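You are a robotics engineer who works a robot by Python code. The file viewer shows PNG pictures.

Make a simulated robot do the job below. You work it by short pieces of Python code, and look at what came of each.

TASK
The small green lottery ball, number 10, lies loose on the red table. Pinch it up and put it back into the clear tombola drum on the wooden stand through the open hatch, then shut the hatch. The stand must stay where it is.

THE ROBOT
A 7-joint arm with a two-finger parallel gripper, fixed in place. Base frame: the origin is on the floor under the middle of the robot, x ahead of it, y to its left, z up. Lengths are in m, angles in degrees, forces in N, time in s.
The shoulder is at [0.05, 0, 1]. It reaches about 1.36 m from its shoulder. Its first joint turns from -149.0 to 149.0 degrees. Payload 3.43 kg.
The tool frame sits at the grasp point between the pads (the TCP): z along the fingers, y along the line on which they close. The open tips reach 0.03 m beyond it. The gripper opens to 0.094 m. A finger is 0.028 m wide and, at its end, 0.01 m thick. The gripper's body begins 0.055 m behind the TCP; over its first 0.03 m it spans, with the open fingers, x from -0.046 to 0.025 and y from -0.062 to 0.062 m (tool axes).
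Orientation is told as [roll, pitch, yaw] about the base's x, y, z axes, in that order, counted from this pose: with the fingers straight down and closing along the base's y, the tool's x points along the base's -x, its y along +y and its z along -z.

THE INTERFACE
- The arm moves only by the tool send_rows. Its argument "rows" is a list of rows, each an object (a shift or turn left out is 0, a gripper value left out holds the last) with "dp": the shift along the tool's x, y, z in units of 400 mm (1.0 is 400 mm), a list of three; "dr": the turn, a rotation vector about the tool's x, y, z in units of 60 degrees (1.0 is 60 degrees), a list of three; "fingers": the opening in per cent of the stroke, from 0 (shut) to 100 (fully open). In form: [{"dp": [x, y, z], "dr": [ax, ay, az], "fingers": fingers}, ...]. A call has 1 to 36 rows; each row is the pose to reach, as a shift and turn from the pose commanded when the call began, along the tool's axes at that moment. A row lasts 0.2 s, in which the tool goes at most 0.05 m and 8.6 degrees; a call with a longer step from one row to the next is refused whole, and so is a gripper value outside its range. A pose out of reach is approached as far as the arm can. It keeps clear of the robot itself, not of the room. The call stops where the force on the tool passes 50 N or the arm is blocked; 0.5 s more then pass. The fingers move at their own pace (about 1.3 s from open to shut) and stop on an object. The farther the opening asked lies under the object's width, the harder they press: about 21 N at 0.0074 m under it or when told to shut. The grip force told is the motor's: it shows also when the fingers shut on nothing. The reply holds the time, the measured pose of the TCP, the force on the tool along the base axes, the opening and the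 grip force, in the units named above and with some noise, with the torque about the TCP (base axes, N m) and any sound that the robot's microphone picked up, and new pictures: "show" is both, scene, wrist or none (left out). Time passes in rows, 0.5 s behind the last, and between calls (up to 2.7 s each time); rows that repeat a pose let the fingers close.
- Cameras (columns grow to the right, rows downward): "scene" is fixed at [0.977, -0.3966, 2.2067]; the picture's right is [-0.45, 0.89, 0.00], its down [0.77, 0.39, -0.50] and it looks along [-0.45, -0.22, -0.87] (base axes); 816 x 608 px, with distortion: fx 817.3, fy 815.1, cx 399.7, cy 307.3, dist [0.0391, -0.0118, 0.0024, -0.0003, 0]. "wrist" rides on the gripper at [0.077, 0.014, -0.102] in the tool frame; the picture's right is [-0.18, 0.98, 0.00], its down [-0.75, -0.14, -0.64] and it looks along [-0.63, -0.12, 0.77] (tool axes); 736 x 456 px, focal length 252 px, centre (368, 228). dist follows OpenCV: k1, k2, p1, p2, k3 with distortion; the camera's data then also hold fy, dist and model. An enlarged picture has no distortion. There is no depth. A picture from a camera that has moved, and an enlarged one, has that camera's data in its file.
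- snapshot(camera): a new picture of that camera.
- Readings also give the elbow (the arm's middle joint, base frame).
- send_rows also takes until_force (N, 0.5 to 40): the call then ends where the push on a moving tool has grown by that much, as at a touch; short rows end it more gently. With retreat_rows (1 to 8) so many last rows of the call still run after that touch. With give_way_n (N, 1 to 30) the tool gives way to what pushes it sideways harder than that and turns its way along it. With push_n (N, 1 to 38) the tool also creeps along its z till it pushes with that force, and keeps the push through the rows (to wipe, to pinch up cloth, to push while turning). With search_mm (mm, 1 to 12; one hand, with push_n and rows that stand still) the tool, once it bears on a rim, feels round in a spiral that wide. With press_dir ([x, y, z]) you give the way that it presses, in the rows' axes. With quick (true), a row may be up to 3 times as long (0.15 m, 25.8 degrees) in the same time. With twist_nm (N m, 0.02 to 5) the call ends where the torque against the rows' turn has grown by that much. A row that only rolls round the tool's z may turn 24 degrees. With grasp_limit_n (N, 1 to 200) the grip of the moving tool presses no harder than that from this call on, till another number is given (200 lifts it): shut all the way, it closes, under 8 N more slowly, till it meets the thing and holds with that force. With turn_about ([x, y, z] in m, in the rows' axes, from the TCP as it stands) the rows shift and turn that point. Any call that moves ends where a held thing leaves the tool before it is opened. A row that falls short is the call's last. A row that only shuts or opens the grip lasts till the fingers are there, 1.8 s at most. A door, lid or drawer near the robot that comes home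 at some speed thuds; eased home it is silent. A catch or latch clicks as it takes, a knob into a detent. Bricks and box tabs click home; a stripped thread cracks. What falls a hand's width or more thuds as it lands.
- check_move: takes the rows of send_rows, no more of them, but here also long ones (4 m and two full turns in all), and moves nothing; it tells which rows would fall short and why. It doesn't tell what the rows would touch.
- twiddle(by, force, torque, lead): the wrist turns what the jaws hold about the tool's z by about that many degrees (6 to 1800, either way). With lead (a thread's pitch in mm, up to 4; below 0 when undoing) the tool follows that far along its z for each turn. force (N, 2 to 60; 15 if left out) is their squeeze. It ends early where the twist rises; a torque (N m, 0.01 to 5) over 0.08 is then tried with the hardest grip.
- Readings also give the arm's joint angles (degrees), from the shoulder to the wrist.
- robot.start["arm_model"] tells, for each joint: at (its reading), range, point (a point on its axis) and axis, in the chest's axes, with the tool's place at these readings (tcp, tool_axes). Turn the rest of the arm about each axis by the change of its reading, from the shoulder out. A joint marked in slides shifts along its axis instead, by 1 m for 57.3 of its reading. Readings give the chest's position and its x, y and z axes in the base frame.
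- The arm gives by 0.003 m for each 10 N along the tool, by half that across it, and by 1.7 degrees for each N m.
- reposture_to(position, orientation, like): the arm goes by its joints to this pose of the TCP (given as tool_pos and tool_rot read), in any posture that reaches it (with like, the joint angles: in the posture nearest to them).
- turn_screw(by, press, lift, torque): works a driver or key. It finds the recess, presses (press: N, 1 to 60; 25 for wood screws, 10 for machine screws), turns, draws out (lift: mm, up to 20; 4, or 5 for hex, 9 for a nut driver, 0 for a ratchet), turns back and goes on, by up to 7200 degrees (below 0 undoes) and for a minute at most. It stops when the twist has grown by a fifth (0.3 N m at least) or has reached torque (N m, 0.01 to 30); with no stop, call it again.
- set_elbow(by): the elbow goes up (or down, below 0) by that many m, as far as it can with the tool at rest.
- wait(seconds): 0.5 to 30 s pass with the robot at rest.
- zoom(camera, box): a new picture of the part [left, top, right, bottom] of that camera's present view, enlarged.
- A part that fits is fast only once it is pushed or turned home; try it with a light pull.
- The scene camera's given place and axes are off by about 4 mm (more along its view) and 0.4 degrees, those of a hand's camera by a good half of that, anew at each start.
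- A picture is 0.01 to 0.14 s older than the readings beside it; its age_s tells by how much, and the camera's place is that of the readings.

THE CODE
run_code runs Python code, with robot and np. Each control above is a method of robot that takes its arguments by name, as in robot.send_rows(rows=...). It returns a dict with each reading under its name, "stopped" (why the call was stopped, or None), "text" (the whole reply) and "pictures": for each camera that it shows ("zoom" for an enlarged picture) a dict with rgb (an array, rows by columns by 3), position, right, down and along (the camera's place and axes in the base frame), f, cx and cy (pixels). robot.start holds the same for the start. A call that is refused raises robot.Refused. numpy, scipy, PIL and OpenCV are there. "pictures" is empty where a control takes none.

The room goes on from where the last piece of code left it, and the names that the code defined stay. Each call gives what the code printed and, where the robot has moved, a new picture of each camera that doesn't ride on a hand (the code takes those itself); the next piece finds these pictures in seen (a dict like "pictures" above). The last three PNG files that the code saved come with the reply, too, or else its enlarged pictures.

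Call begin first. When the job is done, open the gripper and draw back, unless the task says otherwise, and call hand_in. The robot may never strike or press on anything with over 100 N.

Request:
begin()

```text
The code runs in /workdir/runs/start0.
time: 0.0
tool_pos: [0.9804, 0.0551, 1.1373]
tool_rot: [0.0, 0.0, 0.0]
wrist_force: [-0.1, -0.6, -0.1]
torque: [0.04, -0.01, -0.02]
opening: 0.0939
grasp_force: 0.0
joint angles: [-3.4, 109.9, 13.7, 14.4, 0.0, -109.8, 3.5]
elbow: [0.889, 0.0524, 1.3038]
chest position: [-0.0003, -0.0003, 0.9994]
chest axes: [[1.0, 0.0, 0.0], [0.0, 1.0, 0.0], [0.0, 0.0, 1.0]]
at 0 s; pictures: scene
```

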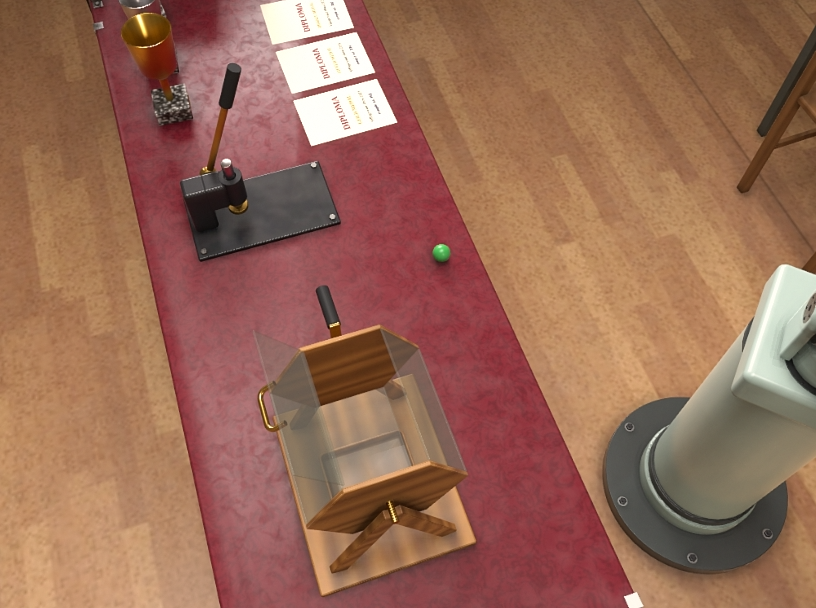

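```python
from PIL import Image
import cv2
print({k:v for k,v in robot.start.items() if k not in('pictures',)})
for k,p in robot.start['pictures'].items():
    print(k,{a:b for a,b in p.items() if a!='rgb'})
w=robot.snapshot(camera='wrist')
Image.fromarray(w['pictures']['wrist']['rgb']).save('w.png')
print({a:b for a,b in w['pictures']['wrist'].items() if a!='rgb'})
z=robot.zoom(camera='scene',box=[220,270,520,608])
Image.fromarray(z['pictures']['zoom']['rgb']).save('z.png')
print({a:b for a,b in z['pictures']['zoom'].items() if a!='rgb'})
```

```text
{'stopped': None, 'text': 'time: 0.0\ntool_pos: [0.9804, 0.0551, 1.1373]\ntool_rot: [0.0, 0.0, 0.0]\nwrist_force: [-0.1, -0.6, -0.1]\ntorque: [0.04, -0.01, -0.02]\nopening: 0.0939\ngrasp_force: 0.0\njoint angles: [-3.4, 109.9, 13.7, 14.4, 0.0, -109.8, 3.5]\nelbow: [0.889, 0.0524, 1.3038]\nchest position: [-0.0003, -0.0003, 0.9994]\nchest axes: [[1.0, 0.0, 0.0], [0.0, 1.0, 0.0], [0.0, 0.0, 1.0]]', 'time': 0.0, 'tool_pos': [0.9804, 0.0551, 1.1373], 'tool_rot': [0.0, 0.0, 0.0], 'wrist_force': [-0.1, -0.6, -0.1], 'torque': [0.04, -0.01, -0.02], 'opening': 0.0939, 'grasp_force': 0.0, 'joint angles': [-3.4, 109.9, 13.7, 14.4, 0.0, -109.8, 3.5], 'elbow': [0.889, 0.0524, 1.3038], 'chest position': [-0.0003, -0.0003, 0.9994], 'chest axes': [[1.0, 0.0, 0.0], [0.0, 1.0, 0.0], [0.0, 0.0, 1.0]], 'arm_model': {'at': [-3.44, 109.87, 13.73, 14.43, 0.03, -109.84, 3.48], 'range': [[-147.0, 147.0], [38.0, 138.0], [0.0, 19.0], [0.0, 19.0], [-164.0, 164.0], [-115.0, 115.0], [-172.0, 172.0]], 'point': [[0.05, 0.0, -0.13], [0.05, 0.0, 0.0], [0.6317, 0.0349, 0.2107], [0.8869, 0.0503, 0.3031], [0.8869, 0.0503, 0.3031], [0.9808, 0.0559, 0.3371], [0.9808, 0.0559, 0.2721]], 'axis': [[0.0, 0.0, -1.0], [0.06, -0.9982, 0.0], [0.9387, 0.0564, 0.34], [0.9387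, 0.0564, 0.34], [0.9387, 0.0564, 0.34], [0.0601, -0.9982, -0.0004], [0.0005, 0.0005, -1.0]], 'slides': [False, False, True, True, False, False, False], 'tcp': [0.9809, 0.056, 0.1371], 'tool_axes': [[-1.0, 0.0006, -0.0005], [0.0006, 1.0, 0.0005], [0.0005, 0.0005, -1.0]]}}
scene {'position': array([ 0.977 , -0.3966,  2.2067]), 'right': array([-0.4478,  0.8941,  0.    ]), 'down': array([ 0.7747,  0.388 , -0.4993]), 'along': array([-0.4464, -0.2236, -0.8664]), 'f': 817.3, 'cx': 399.7, 'cy': 307.3, 'fy': 815.1, 'dist': array([ 0.0391, -0.0118,  0.0024, -0.0003,  0.    ]), 'model': 'radial', 'age_s': 0.016}
wrist {'position': array([0.9045, 0.0708, 1.2392]), 'right': array([0.1843, 0.9829, 0.0015]), 'down': array([ 0.7536, -0.1423,  0.6418]), 'along': array([ 0.631 , -0.1172, -0.7668]), 'f': 252.5, 'cx': 368.0, 'cy': 228.0, 'age_s': 0.041}
{'position': array([0.9045, 0.0708, 1.2392]), 'right': array([0.1843, 0.9829, 0.0015]), 'down': array([ 0.7536, -0.1423,  0.6418]), 'along': array([ 0.631 , -0.1172, -0.7668]), 'f': 252.5, 'cx': 368.0, 'cy': 228.0, 'age_s': 0.041}
{'position': array([ 0.977 , -0.3966,  2.2067]), 'right': array([-0.4478,  0.8941,  0.    ]), 'down': array([ 0.7747,  0.388 , -0.4993]), 'along': array([-0.4464, -0.2236, -0.8664]), 'f': 1470.3, 'cx': 461.1, 'cy': 67.2, 'age_s': 0.016}
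at 0 s; pictures: w.png, z.png
```

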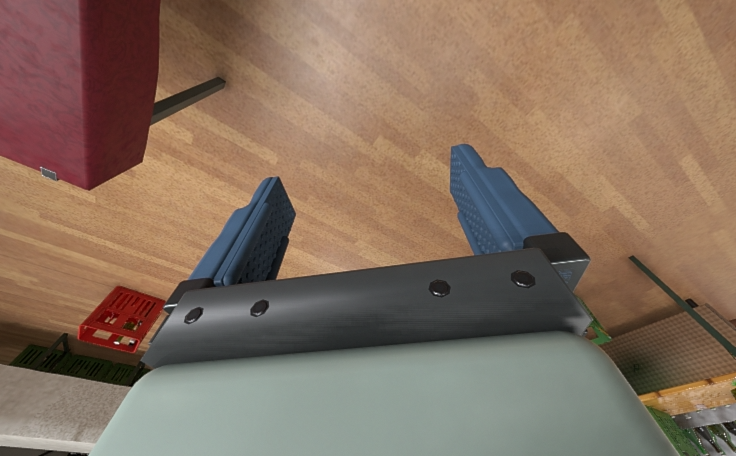

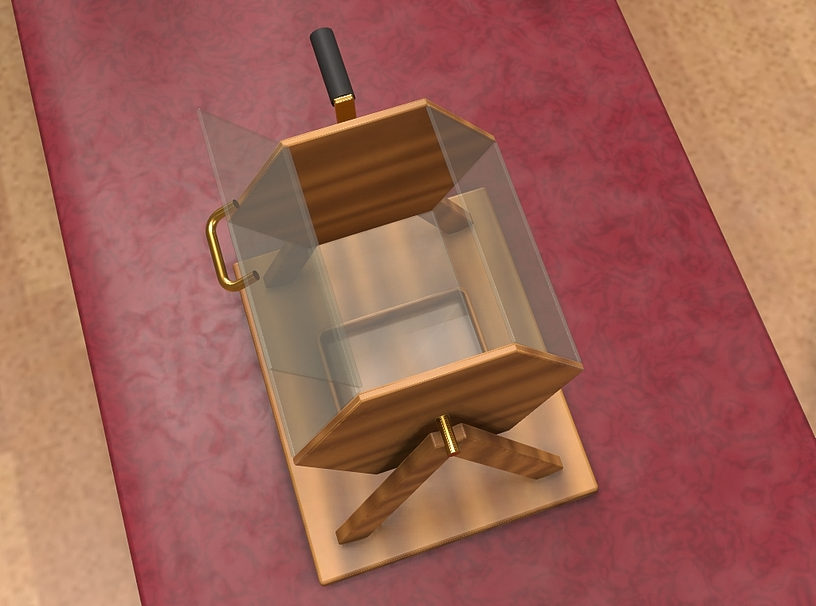

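```python
from scipy.spatial.transform import Rotation as Rot, Slerp
R0=np.diag([-1.,1,-1])
def Rm(rpy): return Rot.from_euler('xyz',rpy,degrees=True).as_matrix()@R0
def rpy_of(R): return Rot.from_matrix(R@R0).as_euler('xyz',degrees=True)
S={'p':np.array(robot.start['tool_pos']),'R':Rm(robot.start['tool_rot']),'last':robot.start}
def upd(r,pr=True):
    S['last']=r; S['p']=np.array(r['tool_pos']); S['R']=Rm(r['tool_rot'])
    if pr: print('t',r['time'],'pos',r['tool_pos'],'rot',r['tool_rot'],'F',r['wrist_force'],'T',r['torque'],'open',r['opening'],'grip',r['grasp_force'],'J',r['joint angles'],'stop',r['stopped'], [ (k,r[k]) for k in r if 'sound' in k or 'heard' in k])
    return r
def row(p,R,f=None):
    d={'dp':list(map(float,S['R'].T@(np.array(p)-S['p'])/0.4)),'dr':list(map(float,Rot.from_matrix(S['R'].T@R).as_rotvec(degrees=True)/60))}
    if f is not None: d['fingers']=f
    return d
def path(wps,step=0.03,astep=6):
    out=[];p0,Ra=S['p'],S['R']
    for p,R in wps:
        p=np.array(p,float)
        ang=Rot.from_matrix(Ra.T@R).magnitude()*180/np.pi
        n=max(1,int(np.ceil(max(np.linalg.norm(p-p0)/step,ang/astep))))
        sl=Slerp([0,1],Rot.from_matrix([Ra,R]))
        for i in range(1,n+1): out.append((p0+(p-p0)*i/n,sl(i/n).as_matrix()))
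        p0,Ra=p,R
    return out
def go(wps,step=0.03,astep=6,f=None,**kw):
    P=path(wps,step,astep)
    while P:
        c,P=P[:34],P[34:]
        rows=[row(p,R,f) for p,R in c]
        if not P and 'until_force' not in kw: rows.append(rows[-1])
        r=upd(robot.send_rows(rows=rows,**kw))
        if r['stopped']: print(r['text']); break
    return r
def chk(wps):
    r=robot.check_move(rows=[row(p,R) for p,R in wps]); print(r['text']); return r
PIC={}
def snap(name,cam='wrist',box=None,save=True):
    if box is None: p=robot.snapshot(camera=cam)['pictures'][cam]
    else: p=robot.zoom(camera=cam,box=box)['pictures']['zoom']
    PIC[name]=p
    if save: Image.fromarray(p['rgb']).save(name+'.png')
    return p
def ray(p,u,v):
    x=(u-p['cx'])/p['f']; y=(v-p['cy'])/p.get('fy',p['f'])
    if 'dist' in p:
        x,y=cv2.undistortPoints(np.array([[[x,y]]],float),np.eye(3),np.array(p['dist'],float))[0,0]
    d=p['along']+x*p['right']+y*p['down']; return np.array(p['position']),d/np.linalg.norm(d)
def onz(p,u,v,z):
    o,d=ray(p,u,v); return o+d*(z-o[2])/d[2]
def proj(p,X):
    d=np.array(X)-p['position']; x=d@p['right']/(d@p['along']); y=d@p['down']/(d@p['along'])
    if 'dist' in p:
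        k1,k2,p1,p2,k3=p['dist']; r2=x*x+y*y; k=1+k1*r2+k2*r2*r2+k3*r2**3
        x,y=x*k+2*p1*x*y+p2*(r2+2*x*x), y*k+p1*(r2+2*y*y)+2*p2*x*y
    return np.array([p['cx']+p['f']*x,p['cy']+p.get('fy',p['f'])*y])
def tri(obs):
    A=np.zeros((3,3));b=np.zeros(3);rs=[]
    for n,u,v in obs:
        o,d=ray(PIC[n],u,v);M=np.eye(3)-np.outer(d,d);A+=M;b+=M@o;rs.append((o,M))
    X=np.linalg.solve(A,b); return X,[round(float(np.linalg.norm(M@(X-o))),4) for o,M in rs]
np.set_printoptions(precision=4,suppress=True)
PIC['s0']=robot.start['pictures']['scene']; PIC['z0']=z['pictures']['zoom']
print(onz(PIC['s0'],441,253,0.77),[onz(PIC['s0'],u,v,0.76) for u,v in[(324,595),(476,543),(640,600),(365,0),(221,607),(85,0)]])
W=[([0.82,-0.3,1.14],Rm([0,0,-110]))]
chk(W)
```

```text
[ 0.0791 -0.7489  0.77  ] [array([ 0.7911, -0.6327,  0.76  ]), array([ 0.5971, -0.438 ,  0.76  ]), array([ 0.5589, -0.1544,  0.76  ]), array([-0.5552, -1.2648,  0.76  ]), array([ 0.8842, -0.7777,  0.76  ]), array([-0.2273, -1.9087,  0.76  ])]
every row is in reach
at 0 s; pictures: scene
```

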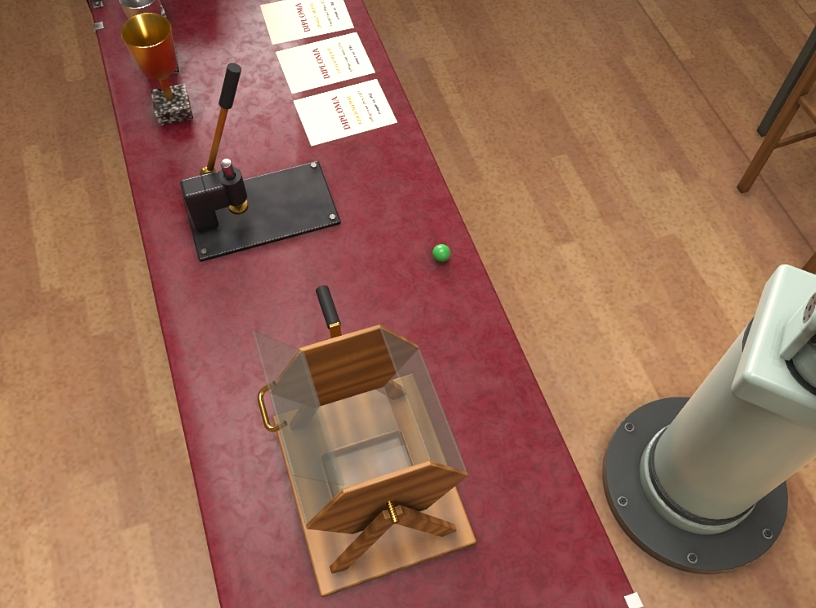

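```python
go([([0.85,-0.28,1.17],Rm([0,0,-110]))],step=0.025,astep=6)
snap('w1')
```

```text
t 4.3 pos [0.8517, -0.2789, 1.1716] rot [0.1, 0.2, -110.0] F [0.0, -0.1, -0.2] T [0.02, -0.01, -0.02] open 0.0939 grip 0.2 J [19.3, 113.6, 11.9, 12.5, 0.2, -113.7, 90.7] stop None []
at 4 s; pictures: scene, w1.png
```

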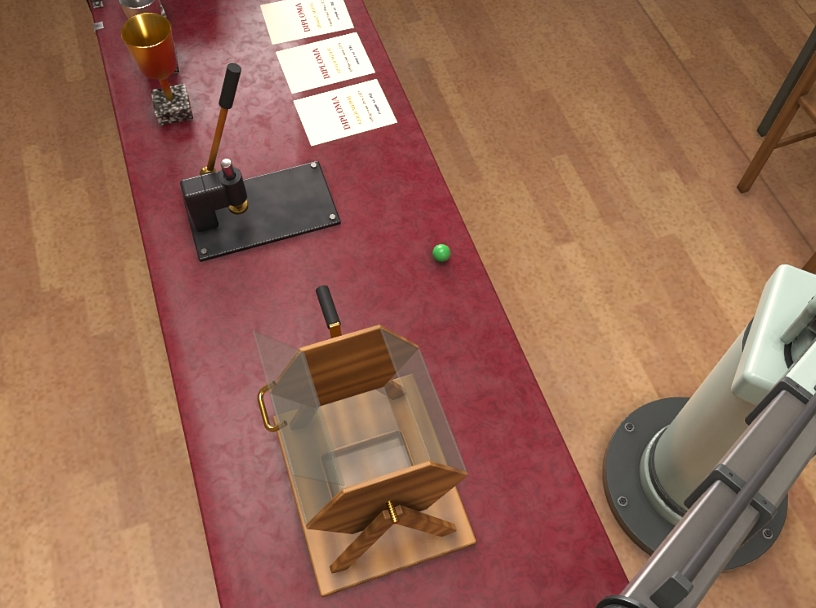

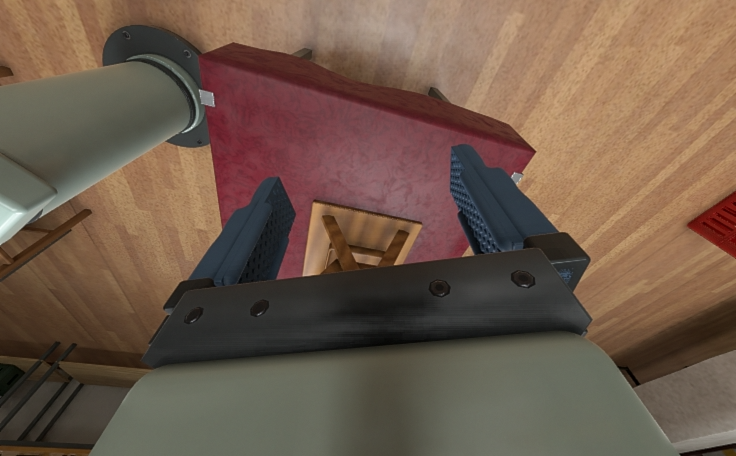

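```python
W=[([0.85,-0.34,1.17],Rm([0,-55,-130]))]
r=chk(W)
if 'every row' in r['text']:
    go(W,step=0.025,astep=6)
    snap('w2'); snap('w2z',box=[230,20,500,290])
```

```text
would fall short: row 1 (row 1: joint 6 at its end (1 is at the shoulder); short by 0.04 m and 39.0 degrees; no clear posture reaches the last pose from here; it does with the tool turned by [4.0, -11.0, 9.0] degrees about the base axes)
at 4 s; pictures: scene
```

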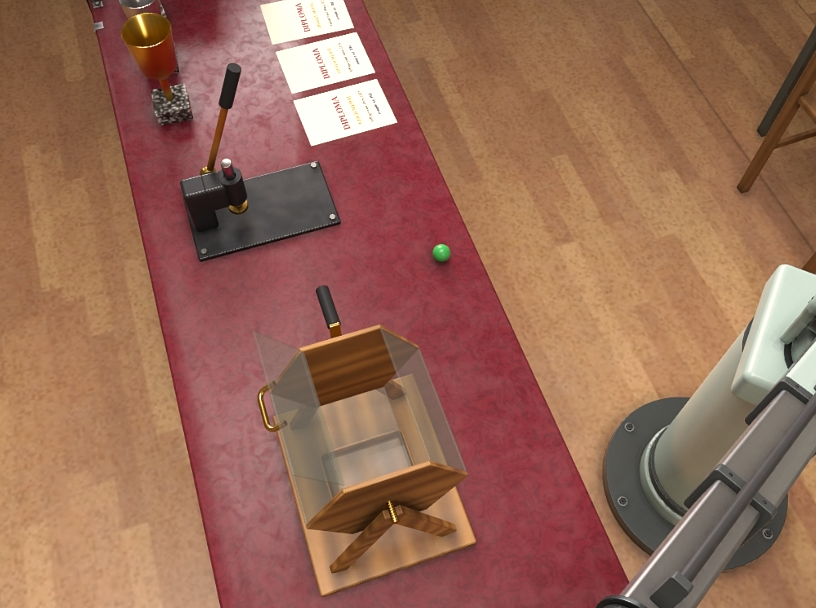

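```python
def ik(p,R):
    Wc=np.array(p)-0.2*R[:,2]; a=Wc-np.array([0.05,0,1.0]); L=np.linalg.norm(a); a/=L
    return dict(W=Wc,L=round(L,3),tilt=round(np.degrees(np.arcsin(a[2])),1),pitch=round(np.degrees(np.arccos(a@R[:,2])),1))
print(ik(S['p'],S['R']))
for p,rp in [([0.78,-0.3,1.15],[0,-50,-115]),([0.75,-0.3,1.12],[0,-55,-115]),([0.72,-0.33,1.15],[0,-55,-110])]:
    print(p,rp,ik(p,Rm(rp)))
print(tri([('w1',314,200),('s0',476,543)]),tri([('w1',422,223),('s0',324,595)]))
```

```text
{'W': array([ 0.8511, -0.2794,  1.3716]), 'L': np.float64(0.926), 'tilt': np.float64(23.7), 'pitch': np.float64(113.5)}
[0.78, -0.3, 1.15] [0, -50, -115] {'W': array([ 0.8447, -0.1611,  1.2786]), 'L': np.float64(0.857), 'tilt': np.float64(19.0), 'pitch': np.float64(112.2)}
[0.75, -0.3, 1.12] [0, -55, -115] {'W': array([ 0.8192, -0.1515,  1.2347]), 'L': np.float64(0.818), 'tilt': np.float64(16.7), 'pitch': np.float64(110.6)}
[0.72, -0.33, 1.15] [0, -55, -110] {'W': array([ 0.776 , -0.176 ,  1.2647]), 'L': np.float64(0.793), 'tilt': np.float64(19.5), 'pitch': np.float64(106.1)}
(array([ 0.5971, -0.4397,  0.7519]), [0.0025, 0.0025]) (array([ 0.7971, -0.6319,  0.7659]), [0.0052, 0.0052])
at 4 s; pictures: none, as the robot has not moved
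```

```python
W=[([0.78,-0.3,1.15],Rm([0,-50,-115]))]
r=chk(path(W))
if 'every row' in r['text']:
    go(W,step=0.025,astep=5)
    snap('w2'); snap('w2z',box=[200,20,470,290])
```

```text
every row is in reach
t 7.0 pos [0.7786, -0.3001, 1.1473] rot [0.0, -50.3, -114.9] F [-0.6, -0.7, -0.4] T [0.02, -0.02, -0.01] open 0.0939 grip 0.1 J [11.4, 108.8, 9.9, 10.5, -54.0, -112.1, 83.3] stop None []
at 7 s; pictures: scene, w2.png, w2z.png
```

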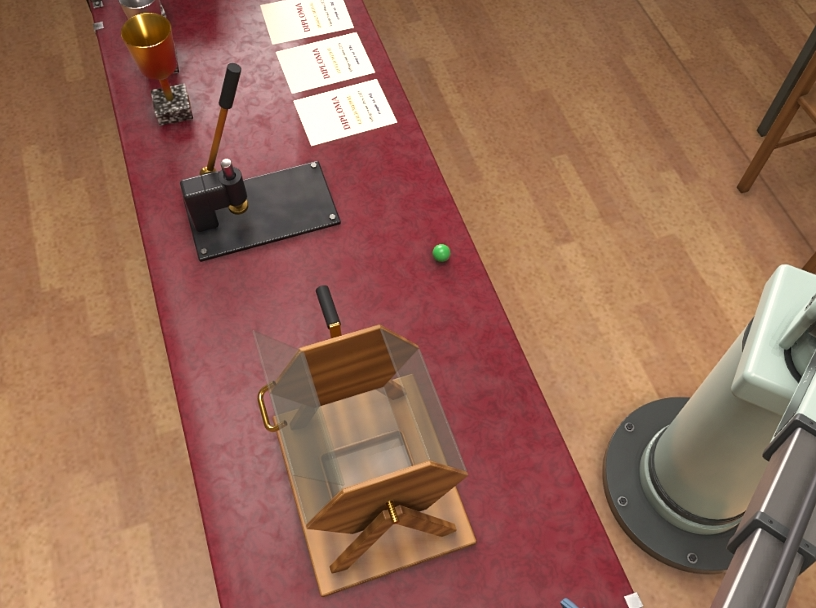

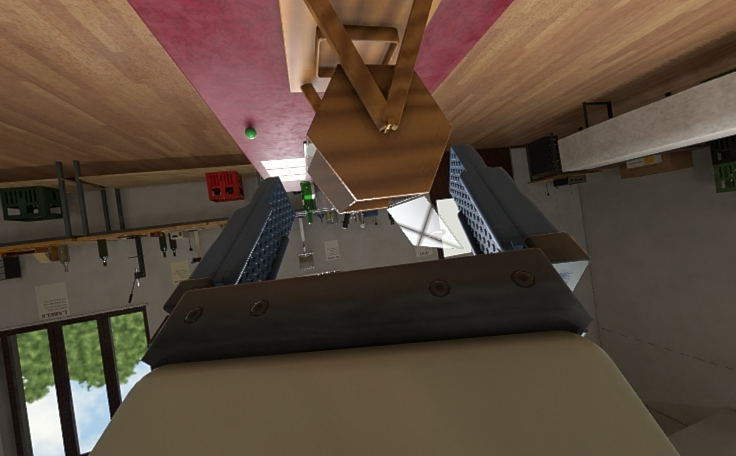

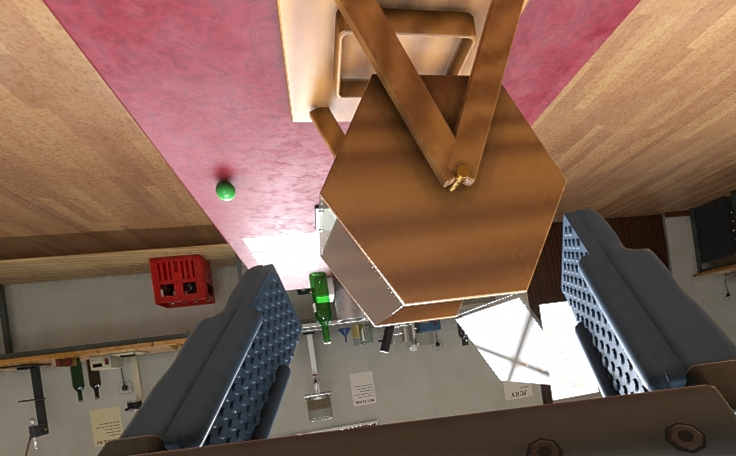

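```python
for n,a,b in [('robot mid',(321,197),(583,367)),('robot top',(404,305),(517,346)),('hinge top',(529,291),(360,394)),('far mid',(566,181),(295,464)),('axle tip',(452,189),(452,452)),('far hex robot top',(374,326),(426,100)),('hatch far corner',(505,381),(199,107))]:
    print(n,tri([('w2z',*a),('z0',*b)]))
print('ball',tri([('w2z',225.5,190.5),('s0',441.5,253)]))
snap('z1','scene',box=[240,315,400,515])
snap('z2','scene',box=[410,230,470,275])
p=snap('w2zz',box=[370,170,490,270],save=False)
Image.fromarray(p['rgb'][::-1,::-1]).save('w2zz.png')
```

```text
robot mid (array([ 0.5734, -0.4855,  1.0007]), [0.0023, 0.0023])
robot top (array([ 0.6175, -0.5304,  1.1086]), [0.0024, 0.0024])
hinge top (array([ 0.7089, -0.6209,  1.1098]), [0.0051, 0.0051])
far mid (array([ 0.7545, -0.6621,  0.9992]), [0.0027, 0.0027])
axle tip (array([ 0.6837, -0.5482,  1.0107]), [0.0045, 0.0045])
far hex robot top (array([ 0.4538, -0.6933,  1.1071]), [0.0012, 0.0012])
hatch far corner (array([ 0.5934, -0.816 ,  1.219 ]), [0.0044, 0.0044])
ball (array([ 0.0797, -0.7493,  0.7693]), [0.0018, 0.0018])
at 7 s; pictures: z1.png, z2.png, w2zz.png
```

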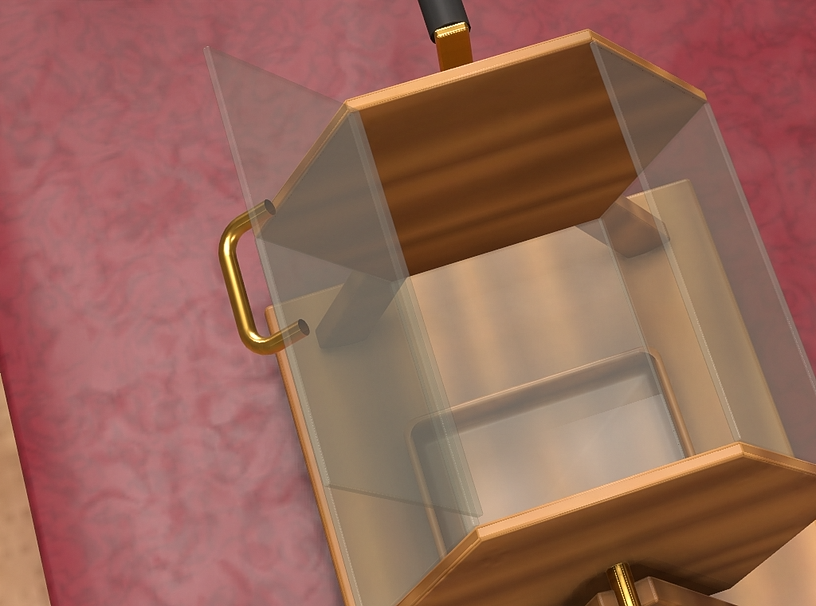

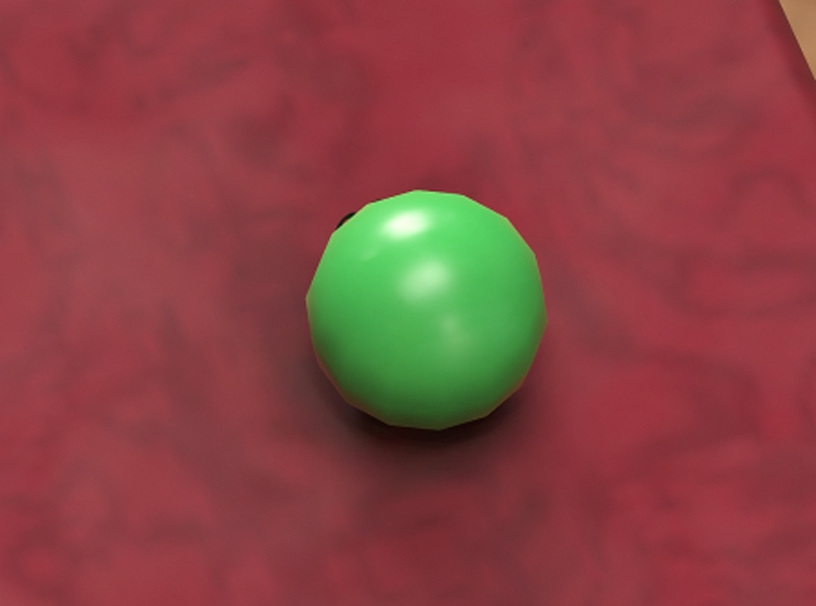

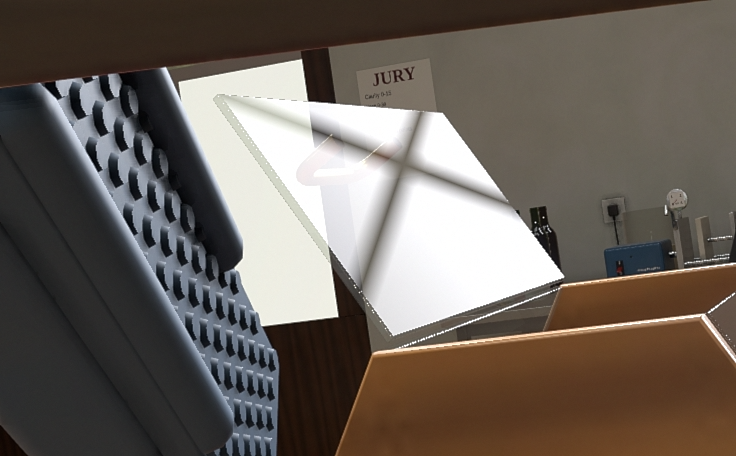

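```python
U=np.array([1,-1,0])/2**.5; A=np.array([1,1,0])/2**.5; Z=np.array([0,0,1.])
def D(u,a,z): return u*U+a*A+z*Z
def toD(X): return np.array([X@U,X@A,X[2]])
W=[(D(0.68,0.2,1.2),Rm([0,-30,-70])),(D(0.70,-0.054,1.22),Rm([0,-20,-45]))]
for p,R in W: print(ik(p,R))
r=chk(path(W))
if 'every row' in r['text']:
    go(W,step=0.025,astep=5)
    snap('w3'); snap('z3','scene',box=[400,250,816,560])
```

```text
{'W': array([ 0.5881, -0.2454,  1.3732]), 'L': np.float64(0.699), 'tilt': np.float64(32.3), 'pitch': np.float64(99.5)}
{'W': array([ 0.4084, -0.4848,  1.4079]), 'L': np.float64(0.728), 'tilt': np.float64(34.1), 'pitch': np.float64(104.3)}
every row is in reach
t 11.7 pos [0.4548, -0.5329, 1.218] rot [0.0, -19.9, -45.2] F [-0.1, 0.4, 0.5] T [0.0, 0.03, -0.02] open 0.0939 grip 0.0 J [53.6, 124.0, 6.2, 6.8, 3.0, -104.4, -7.3] stop None []
at 12 s; pictures: scene, w3.png, z3.png
```

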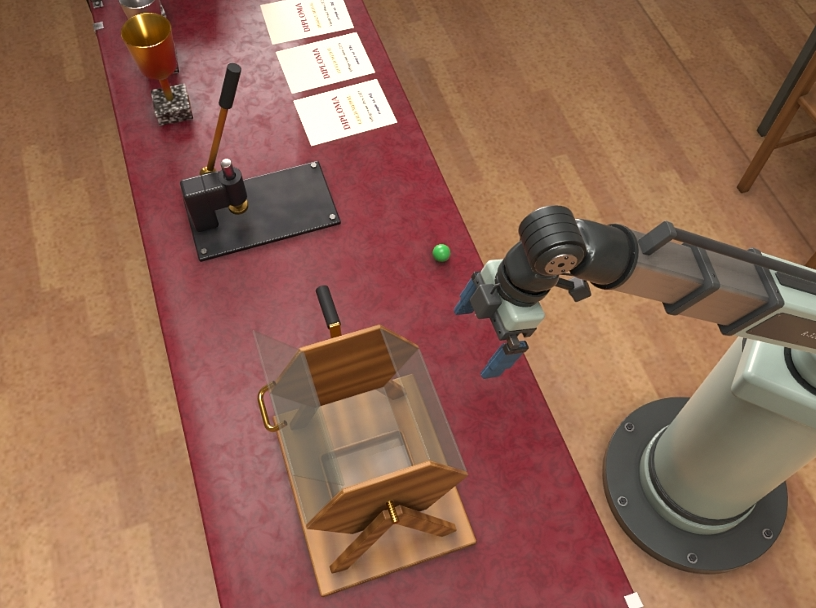

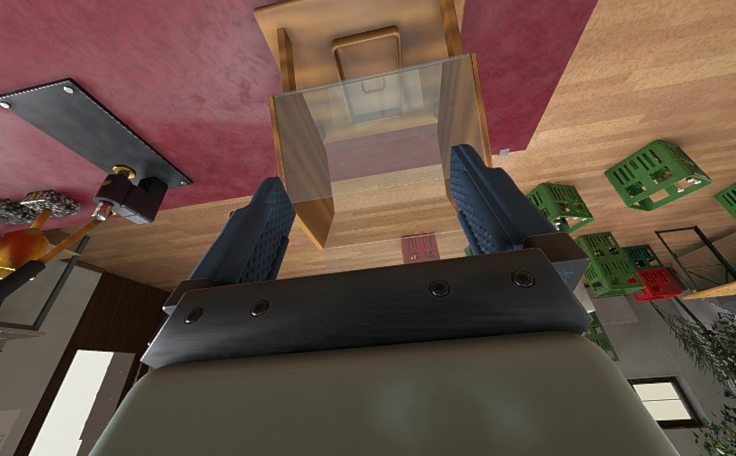

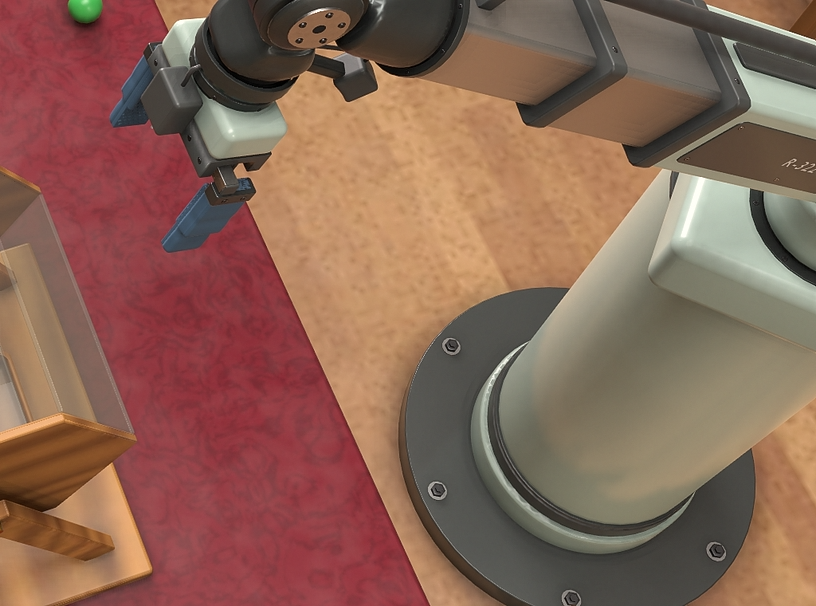

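```python
p=snap('w3z',box=[230,20,530,270])
snap('z4','scene',box=[440,230,640,390])
```

```text
at 12 s; pictures: w3z.png, z4.png
```

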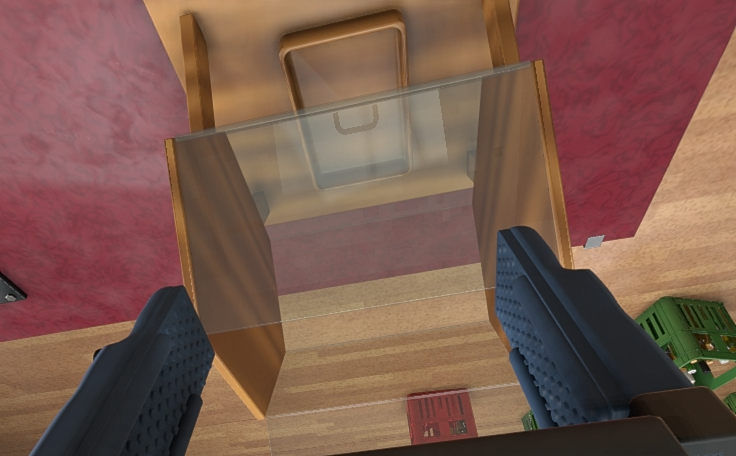

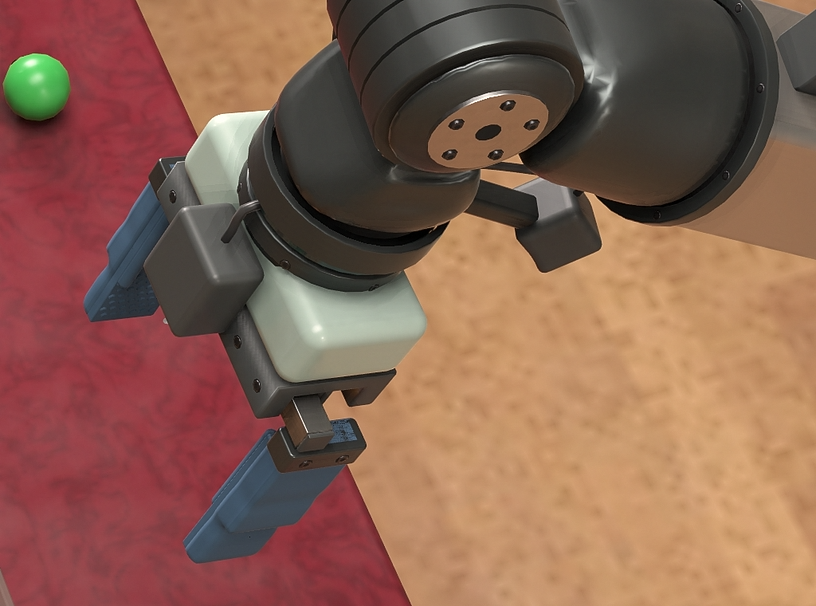

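```python
W=[(D(0.63,-0.32,1.17),Rm([0,-15,-70])),([0.08,-0.75,1.0],Rm([0,0,-88])),([0.08,-0.75,0.88],Rm([0,0,-88]))]
for p,R in W: print(ik(p,R))
r=chk(path(W))
if 'every row' in r['text']:
    go(W,step=0.025,astep=5)
    p=snap('w4'); print(proj(p,[0.08,-0.749,0.769]))
```

```text
{'W': array([ 0.2015, -0.6231,  1.3632]), 'L': np.float64(0.737), 'tilt': np.float64(29.5), 'pitch': np.float64(104.6)}
{'W': array([ 0.08, -0.75,  1.2 ]), 'L': np.float64(0.777), 'tilt': np.float64(14.9), 'pitch': np.float64(104.9)}
{'W': array([ 0.08, -0.75,  1.08]), 'L': np.float64(0.755), 'tilt': np.float64(6.1), 'pitch': np.float64(96.1)}
every row is in reach
t 17.6 pos [0.0837, -0.7517, 0.8817] rot [0.1, 0.2, -87.9] F [-1.2, -0.2, 0.1] T [0.02, -0.02, 0.0] open 0.0939 grip 0.1 J [87.5, 96.2, 7.1, 7.6, 0.1, -96.5, 0.4] stop None []
[362.145  136.1451]
at 18 s; pictures: scene, w4.png
```

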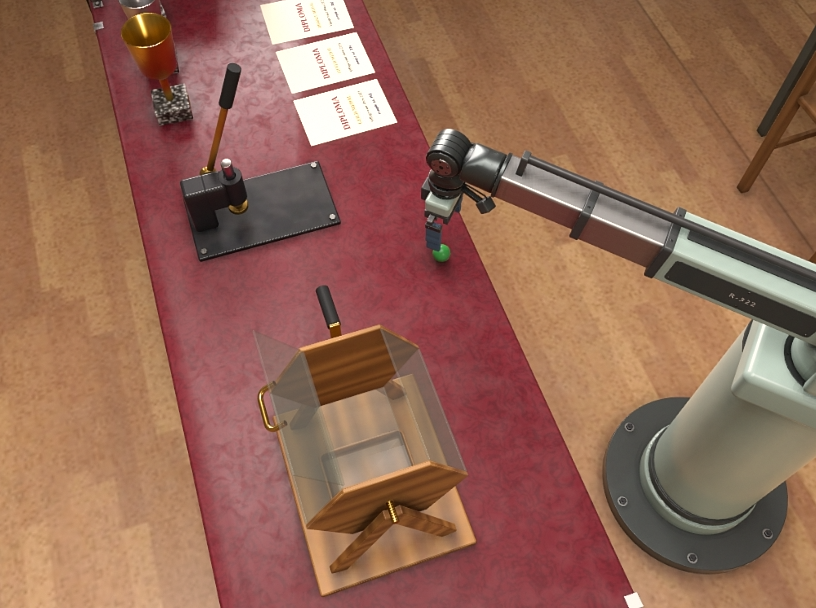

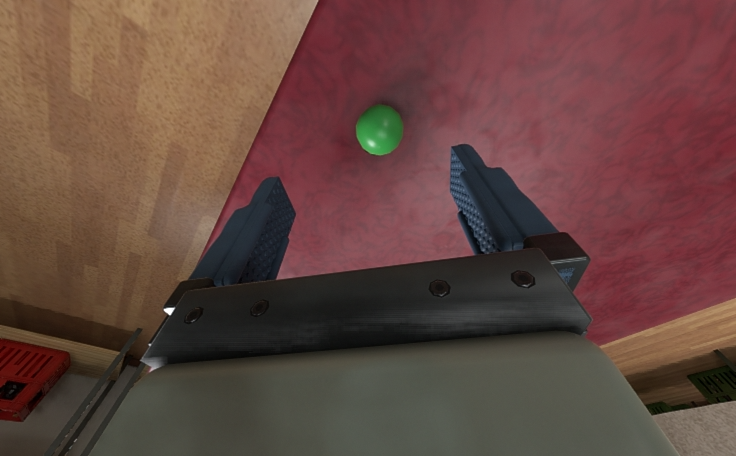

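```python
def ballfit(p,near=None):
    im=p['rgb'].astype(int); m=((im[...,1]>im[...,0]+15)&(im[...,1]>im[...,2]+10)).astype(np.uint8)
    cs,_=cv2.findContours(m,cv2.RETR_EXTERNAL,cv2.CHAIN_APPROX_NONE)
    c=max(cs,key=cv2.contourArea)[:,0,:]
    ds=np.array([ray(p,u+0.5,v+0.5)[1] for u,v in c])
    n=np.linalg.lstsq(ds,np.ones(len(ds)),rcond=None)[0]; ang=np.arccos(1/np.linalg.norm(n)); n/=np.linalg.norm(n)
    return np.array(p['position']),n,ang
def tri2(rs):
    A_=sum(np.eye(3)-np.outer(d,d) for o,d,_ in rs); b=sum((np.eye(3)-np.outer(d,d))@o for o,d,_ in rs)
    X=np.linalg.solve(A_,b); return X,[(round(float(np.linalg.norm(np.cross(X-o,d))),4),round(float(np.linalg.norm(X-o)*np.sin(a)),4)) for o,d,a in rs]
b1=ballfit(snap('b1',box=[320,80,440,180],save=False))
go([([0.09,-0.67,0.87],Rm([0,0,-88]))],step=0.02)
p=snap('w5'); u,v=proj(p,[0.092,-0.745,0.769]); 
b2=ballfit(snap('b2',box=[int(u-70),int(v-55),int(u+70),int(v+55)]))
bs=ballfit(PIC['z2'])
print(tri2([b1,b2]));print(tri2([b1,bs]));print(tri2([b2,bs]));print(tri2([b1,b2,bs]))
```

```text
t 19.1 pos [0.089, -0.6687, 0.8702] rot [0.1, 0.1, -87.9] F [0.6, 0.6, -0.6] T [0.01, -0.04, 0.01] open 0.0939 grip 0.0 J [86.7, 96.0, 4.8, 5.2, 0.1, -96.2, 1.2] stop None []
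(array([ 0.0944, -0.7414,  0.7845]), [(0.0011, 0.0181), (0.0011, 0.0178)])
(array([ 0.0952, -0.7398,  0.796 ]), [(0.0021, 0.0171), (0.0021, 0.0178)])
(array([ 0.0917, -0.7419,  0.7875]), [(0.0028, 0.0176), (0.0028, 0.0179)])
(array([ 0.0935, -0.7404,  0.7898]), [(0.002, 0.0177), (0.0025, 0.0174), (0.0037, 0.0179)])
at 19 s; pictures: scene, w5.png, b2.png
```

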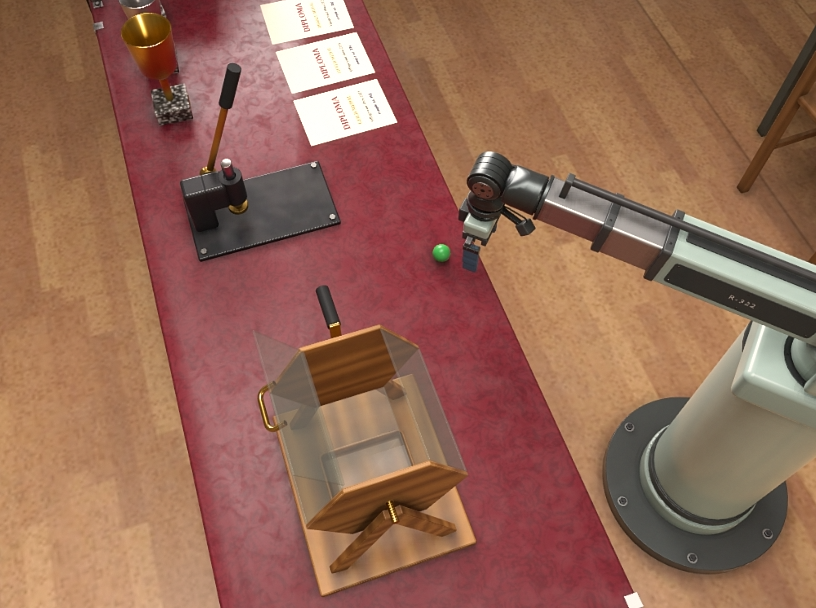

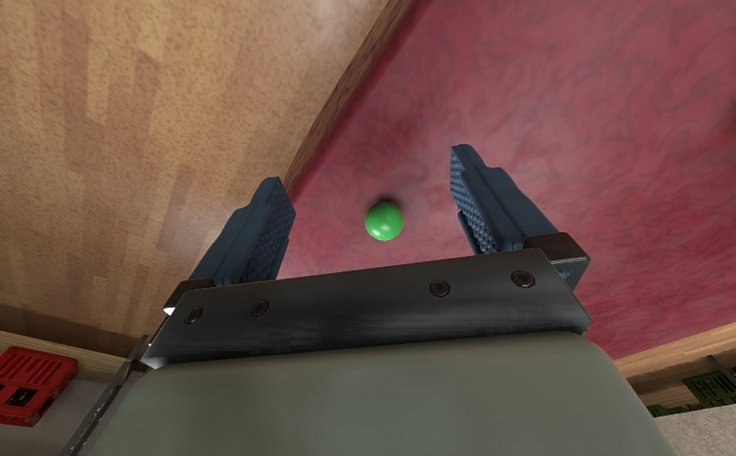

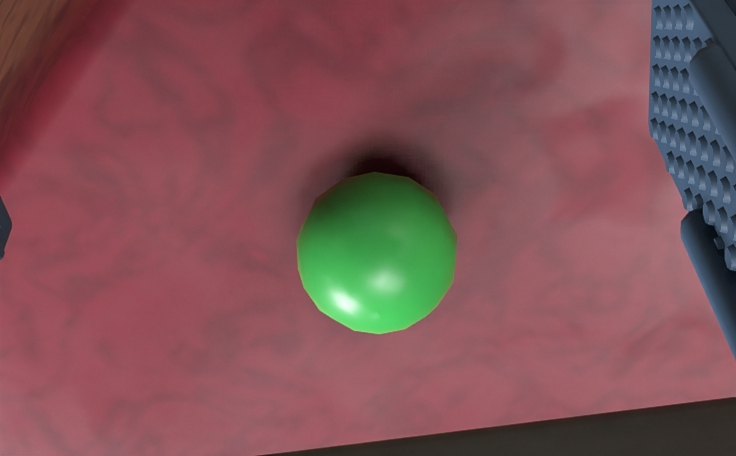

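```python
Rg=Rm([0,0,-88])
go([([0.094,-0.741,0.87],Rg),([0.094,-0.741,0.84],Rg)],step=0.015,f=75)
p=snap('w6'); u,v=proj(p,[0.094,-0.741,0.785]); print(u,v)
b3=ballfit(snap('b3',box=[int(u-80),int(v-60),int(u+80),int(v+60)],save=False))
print(tri2([b1,b2,b3])); print(b3[0]+b3[1]*0.018/np.sin(b3[2]))
```

```text
t 21.2 pos [0.0935, -0.7407, 0.8395] rot [-0.1, -0.3, -87.9] F [-0.5, 0.8, 0.8] T [-0.01, 0.0, 0.01] open 0.071 grip 0.1 J [86.6, 93.2, 6.7, 7.2, -0.1, -93.0, 1.3] stop None []
367.1482370434737 166.31866433421484
(array([ 0.0945, -0.7417,  0.7842]), [(0.0009, 0.0182), (0.0013, 0.0178), (0.0004, 0.0178)])
[ 0.0948 -0.7426  0.7829]
at 21 s; pictures: scene, w6.png
```

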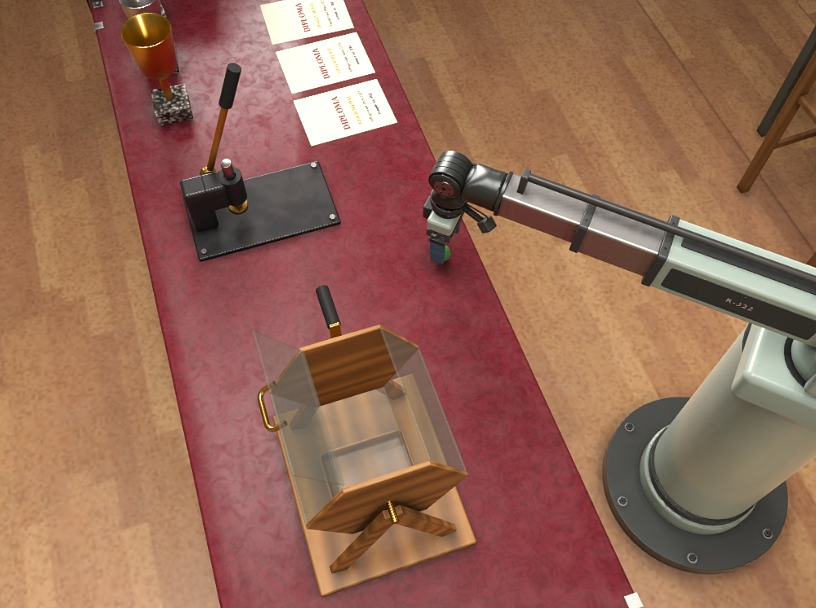

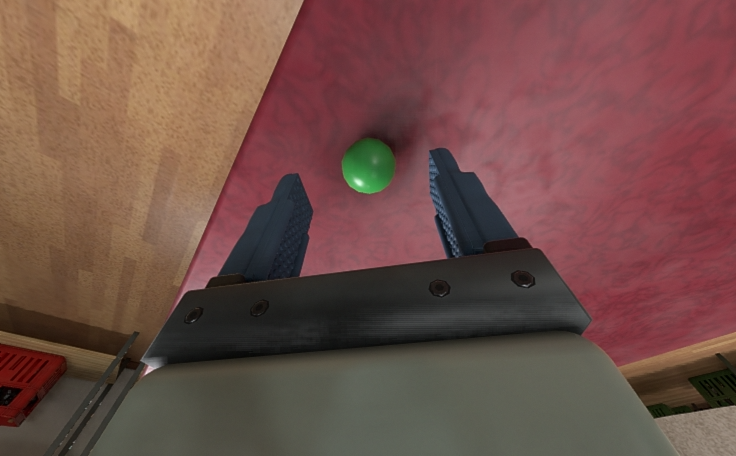

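```python
for x in(0.014,-0.014):
    for y in(-0.0355,0.0355): print(x,y,proj(PIC['w6'],S['p']+S['R']@np.array([x,y,0.03])))
go([([0.0942,-0.7415,0.802],Rg)],step=0.006,until_force=4)
snap('w7'); snap('z5','scene',box=[400,200,500,290])
```

```text
0.014 -0.0355 [301.7138 173.9194]
0.014 0.0355 [424.7072 152.4972]
-0.014 -0.0355 [316.6665 212.1243]
-0.014 0.0355 [426.6107 195.1523]
t 23.2 pos [0.0942, -0.7422, 0.8033] rot [-0.1, -0.2, -88.4] F [0.1, -0.2, 0.4] T [0.01, -0.01, 0.01] open 0.071 grip 0.0 J [86.6, 90.2, 6.7, 7.2, -0.1, -90.0, 1.8] stop None []
at 23 s; pictures: scene, w7.png, z5.png
```

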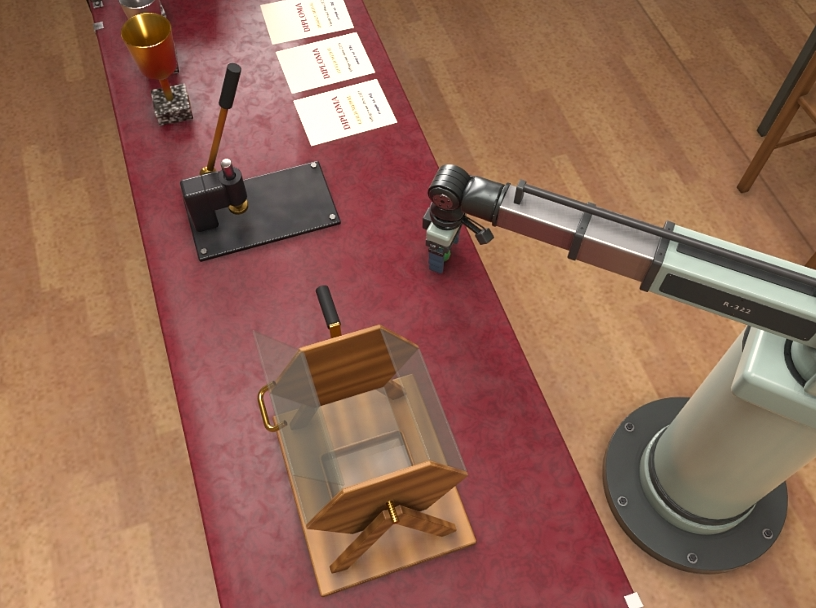

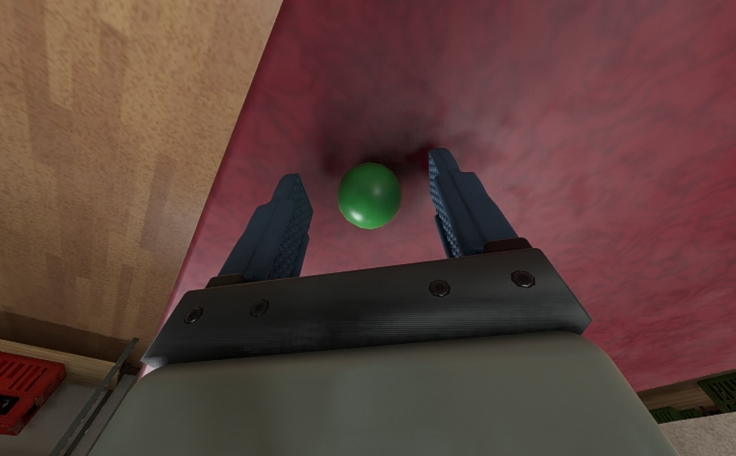

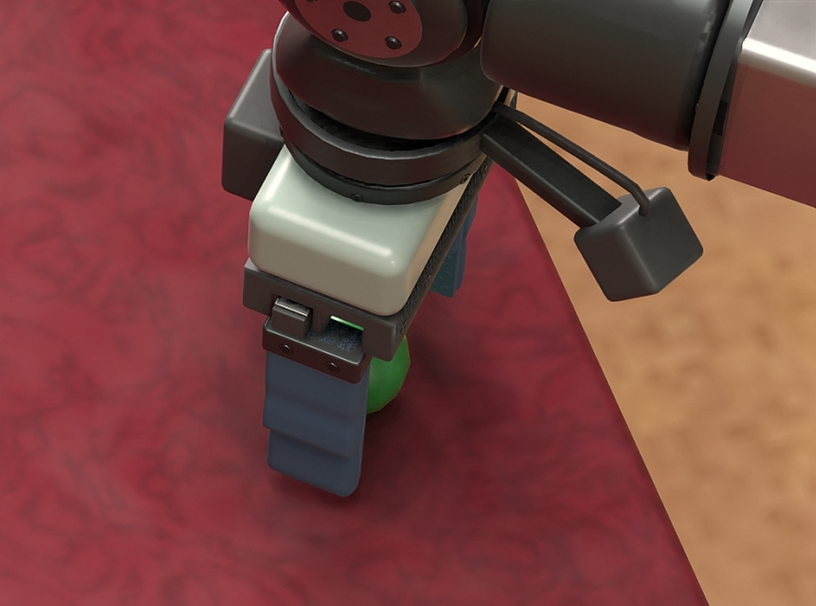

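```python
def hold(n,f=None,**kw):
    d={'dp':[0,0,0],'dr':[0,0,0]}
    if f is not None: d['fingers']=f
    return upd(robot.send_rows(rows=[d]*n,**kw))
hold(3,f=48)
r=hold(8,f=0,grasp_limit_n=12)
if 0.03<r['opening']<0.04:
    go([([0.0942,-0.7415,0.86],Rg)],step=0.01)
snap('w8')
```

```text
t 24.4 pos [0.0942, -0.7422, 0.8033] rot [-0.1, -0.2, -88.4] F [0.4, -0.6, 0.2] T [0.02, 0.02, 0.01] open 0.0448 grip 0.1 J [86.6, 90.2, 6.7, 7.2, -0.1, -90.0, 1.8] stop None []
t 27.2 pos [0.0942, -0.7422, 0.8033] rot [-0.1, -0.2, -88.4] F [-0.4, -0.3, 0.4] T [0.01, -0.01, 0.01] open 0.0359 grip 12.5 J [86.6, 90.2, 6.7, 7.2, -0.1, -90.0, 1.8] stop None []
t 28.8 pos [0.094, -0.7398, 0.8595] rot [0.1, 0.4, -87.9] F [0.0, 0.0, -0.4] T [0.0, 0.01, -0.04] open 0.0359 grip 12.3 J [86.8, 94.5, 6.8, 7.2, 0.2, -95.0, 1.1] stop None []
at 29 s; pictures: scene, w8.png
```

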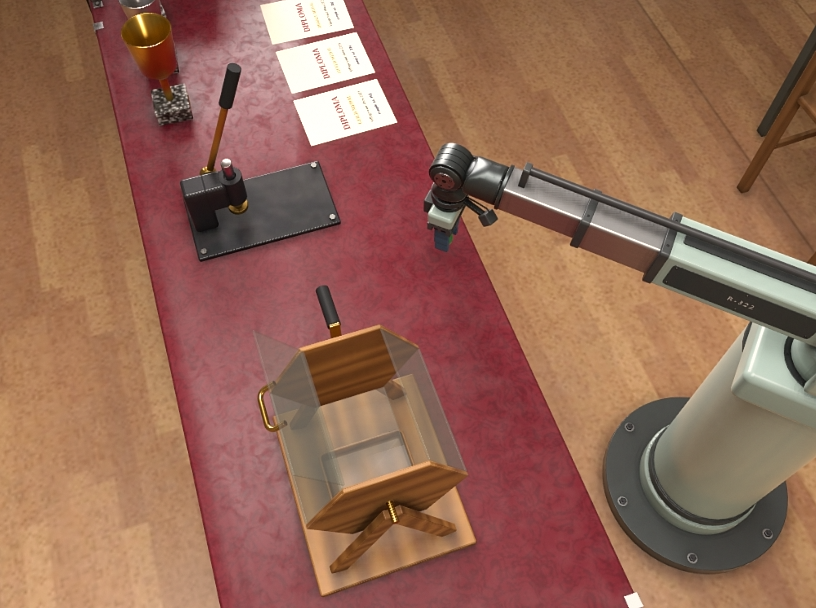

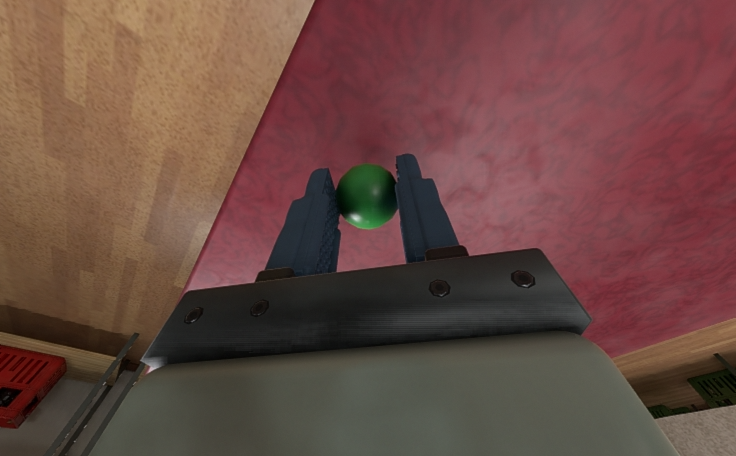

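```python
W=[([0.094,-0.74,1.02],Rm([0,0,-85])),(D(0.64,-0.36,1.18),Rm([0,-15,-65])),(D(0.78,-0.12,1.24),Rm([0,-25,-45]))]
for p,R in W: print(ik(p,R))
r=chk(path(W))
if 'every row' in r['text']:
    go(W,step=0.025,astep=5)
    snap('v1')
    go([(D(0.78,0.02,1.24),Rm([0,-25,-45]))],step=0.02)
    snap('v2')
```

```text
{'W': array([ 0.094, -0.74 ,  1.22 ]), 'L': np.float64(0.773), 'tilt': np.float64(16.5), 'pitch': np.float64(106.5)}
{'W': array([ 0.1761, -0.6602,  1.3732]), 'L': np.float64(0.769), 'tilt': np.float64(29.0), 'pitch': np.float64(104.4)}
{'W': array([ 0.4069, -0.5766,  1.4213]), 'L': np.float64(0.798), 'tilt': np.float64(31.8), 'pitch': np.float64(97.4)}
every row is in reach
t 34.7 pos [0.4677, -0.6367, 1.2381] rot [-0.2, -24.9, -44.8] F [0.1, 0.4, -0.5] T [0.0, 0.0, -0.02] open 0.0359 grip 12.3 J [58.2, 121.7, 8.3, 8.7, 5.4, -97.2, -11.5] stop None []
t 36.8 pos [0.5644, -0.5374, 1.2414] rot [0.2, -25.0, -45.2] F [-0.3, 0.5, -0.7] T [0.03, 0.03, -0.03] open 0.0359 grip 12.2 J [46.4, 122.6, 7.9, 8.3, 0.8, -97.5, -1.1] stop None []
at 37 s; pictures: scene, v1.png, v2.png
```

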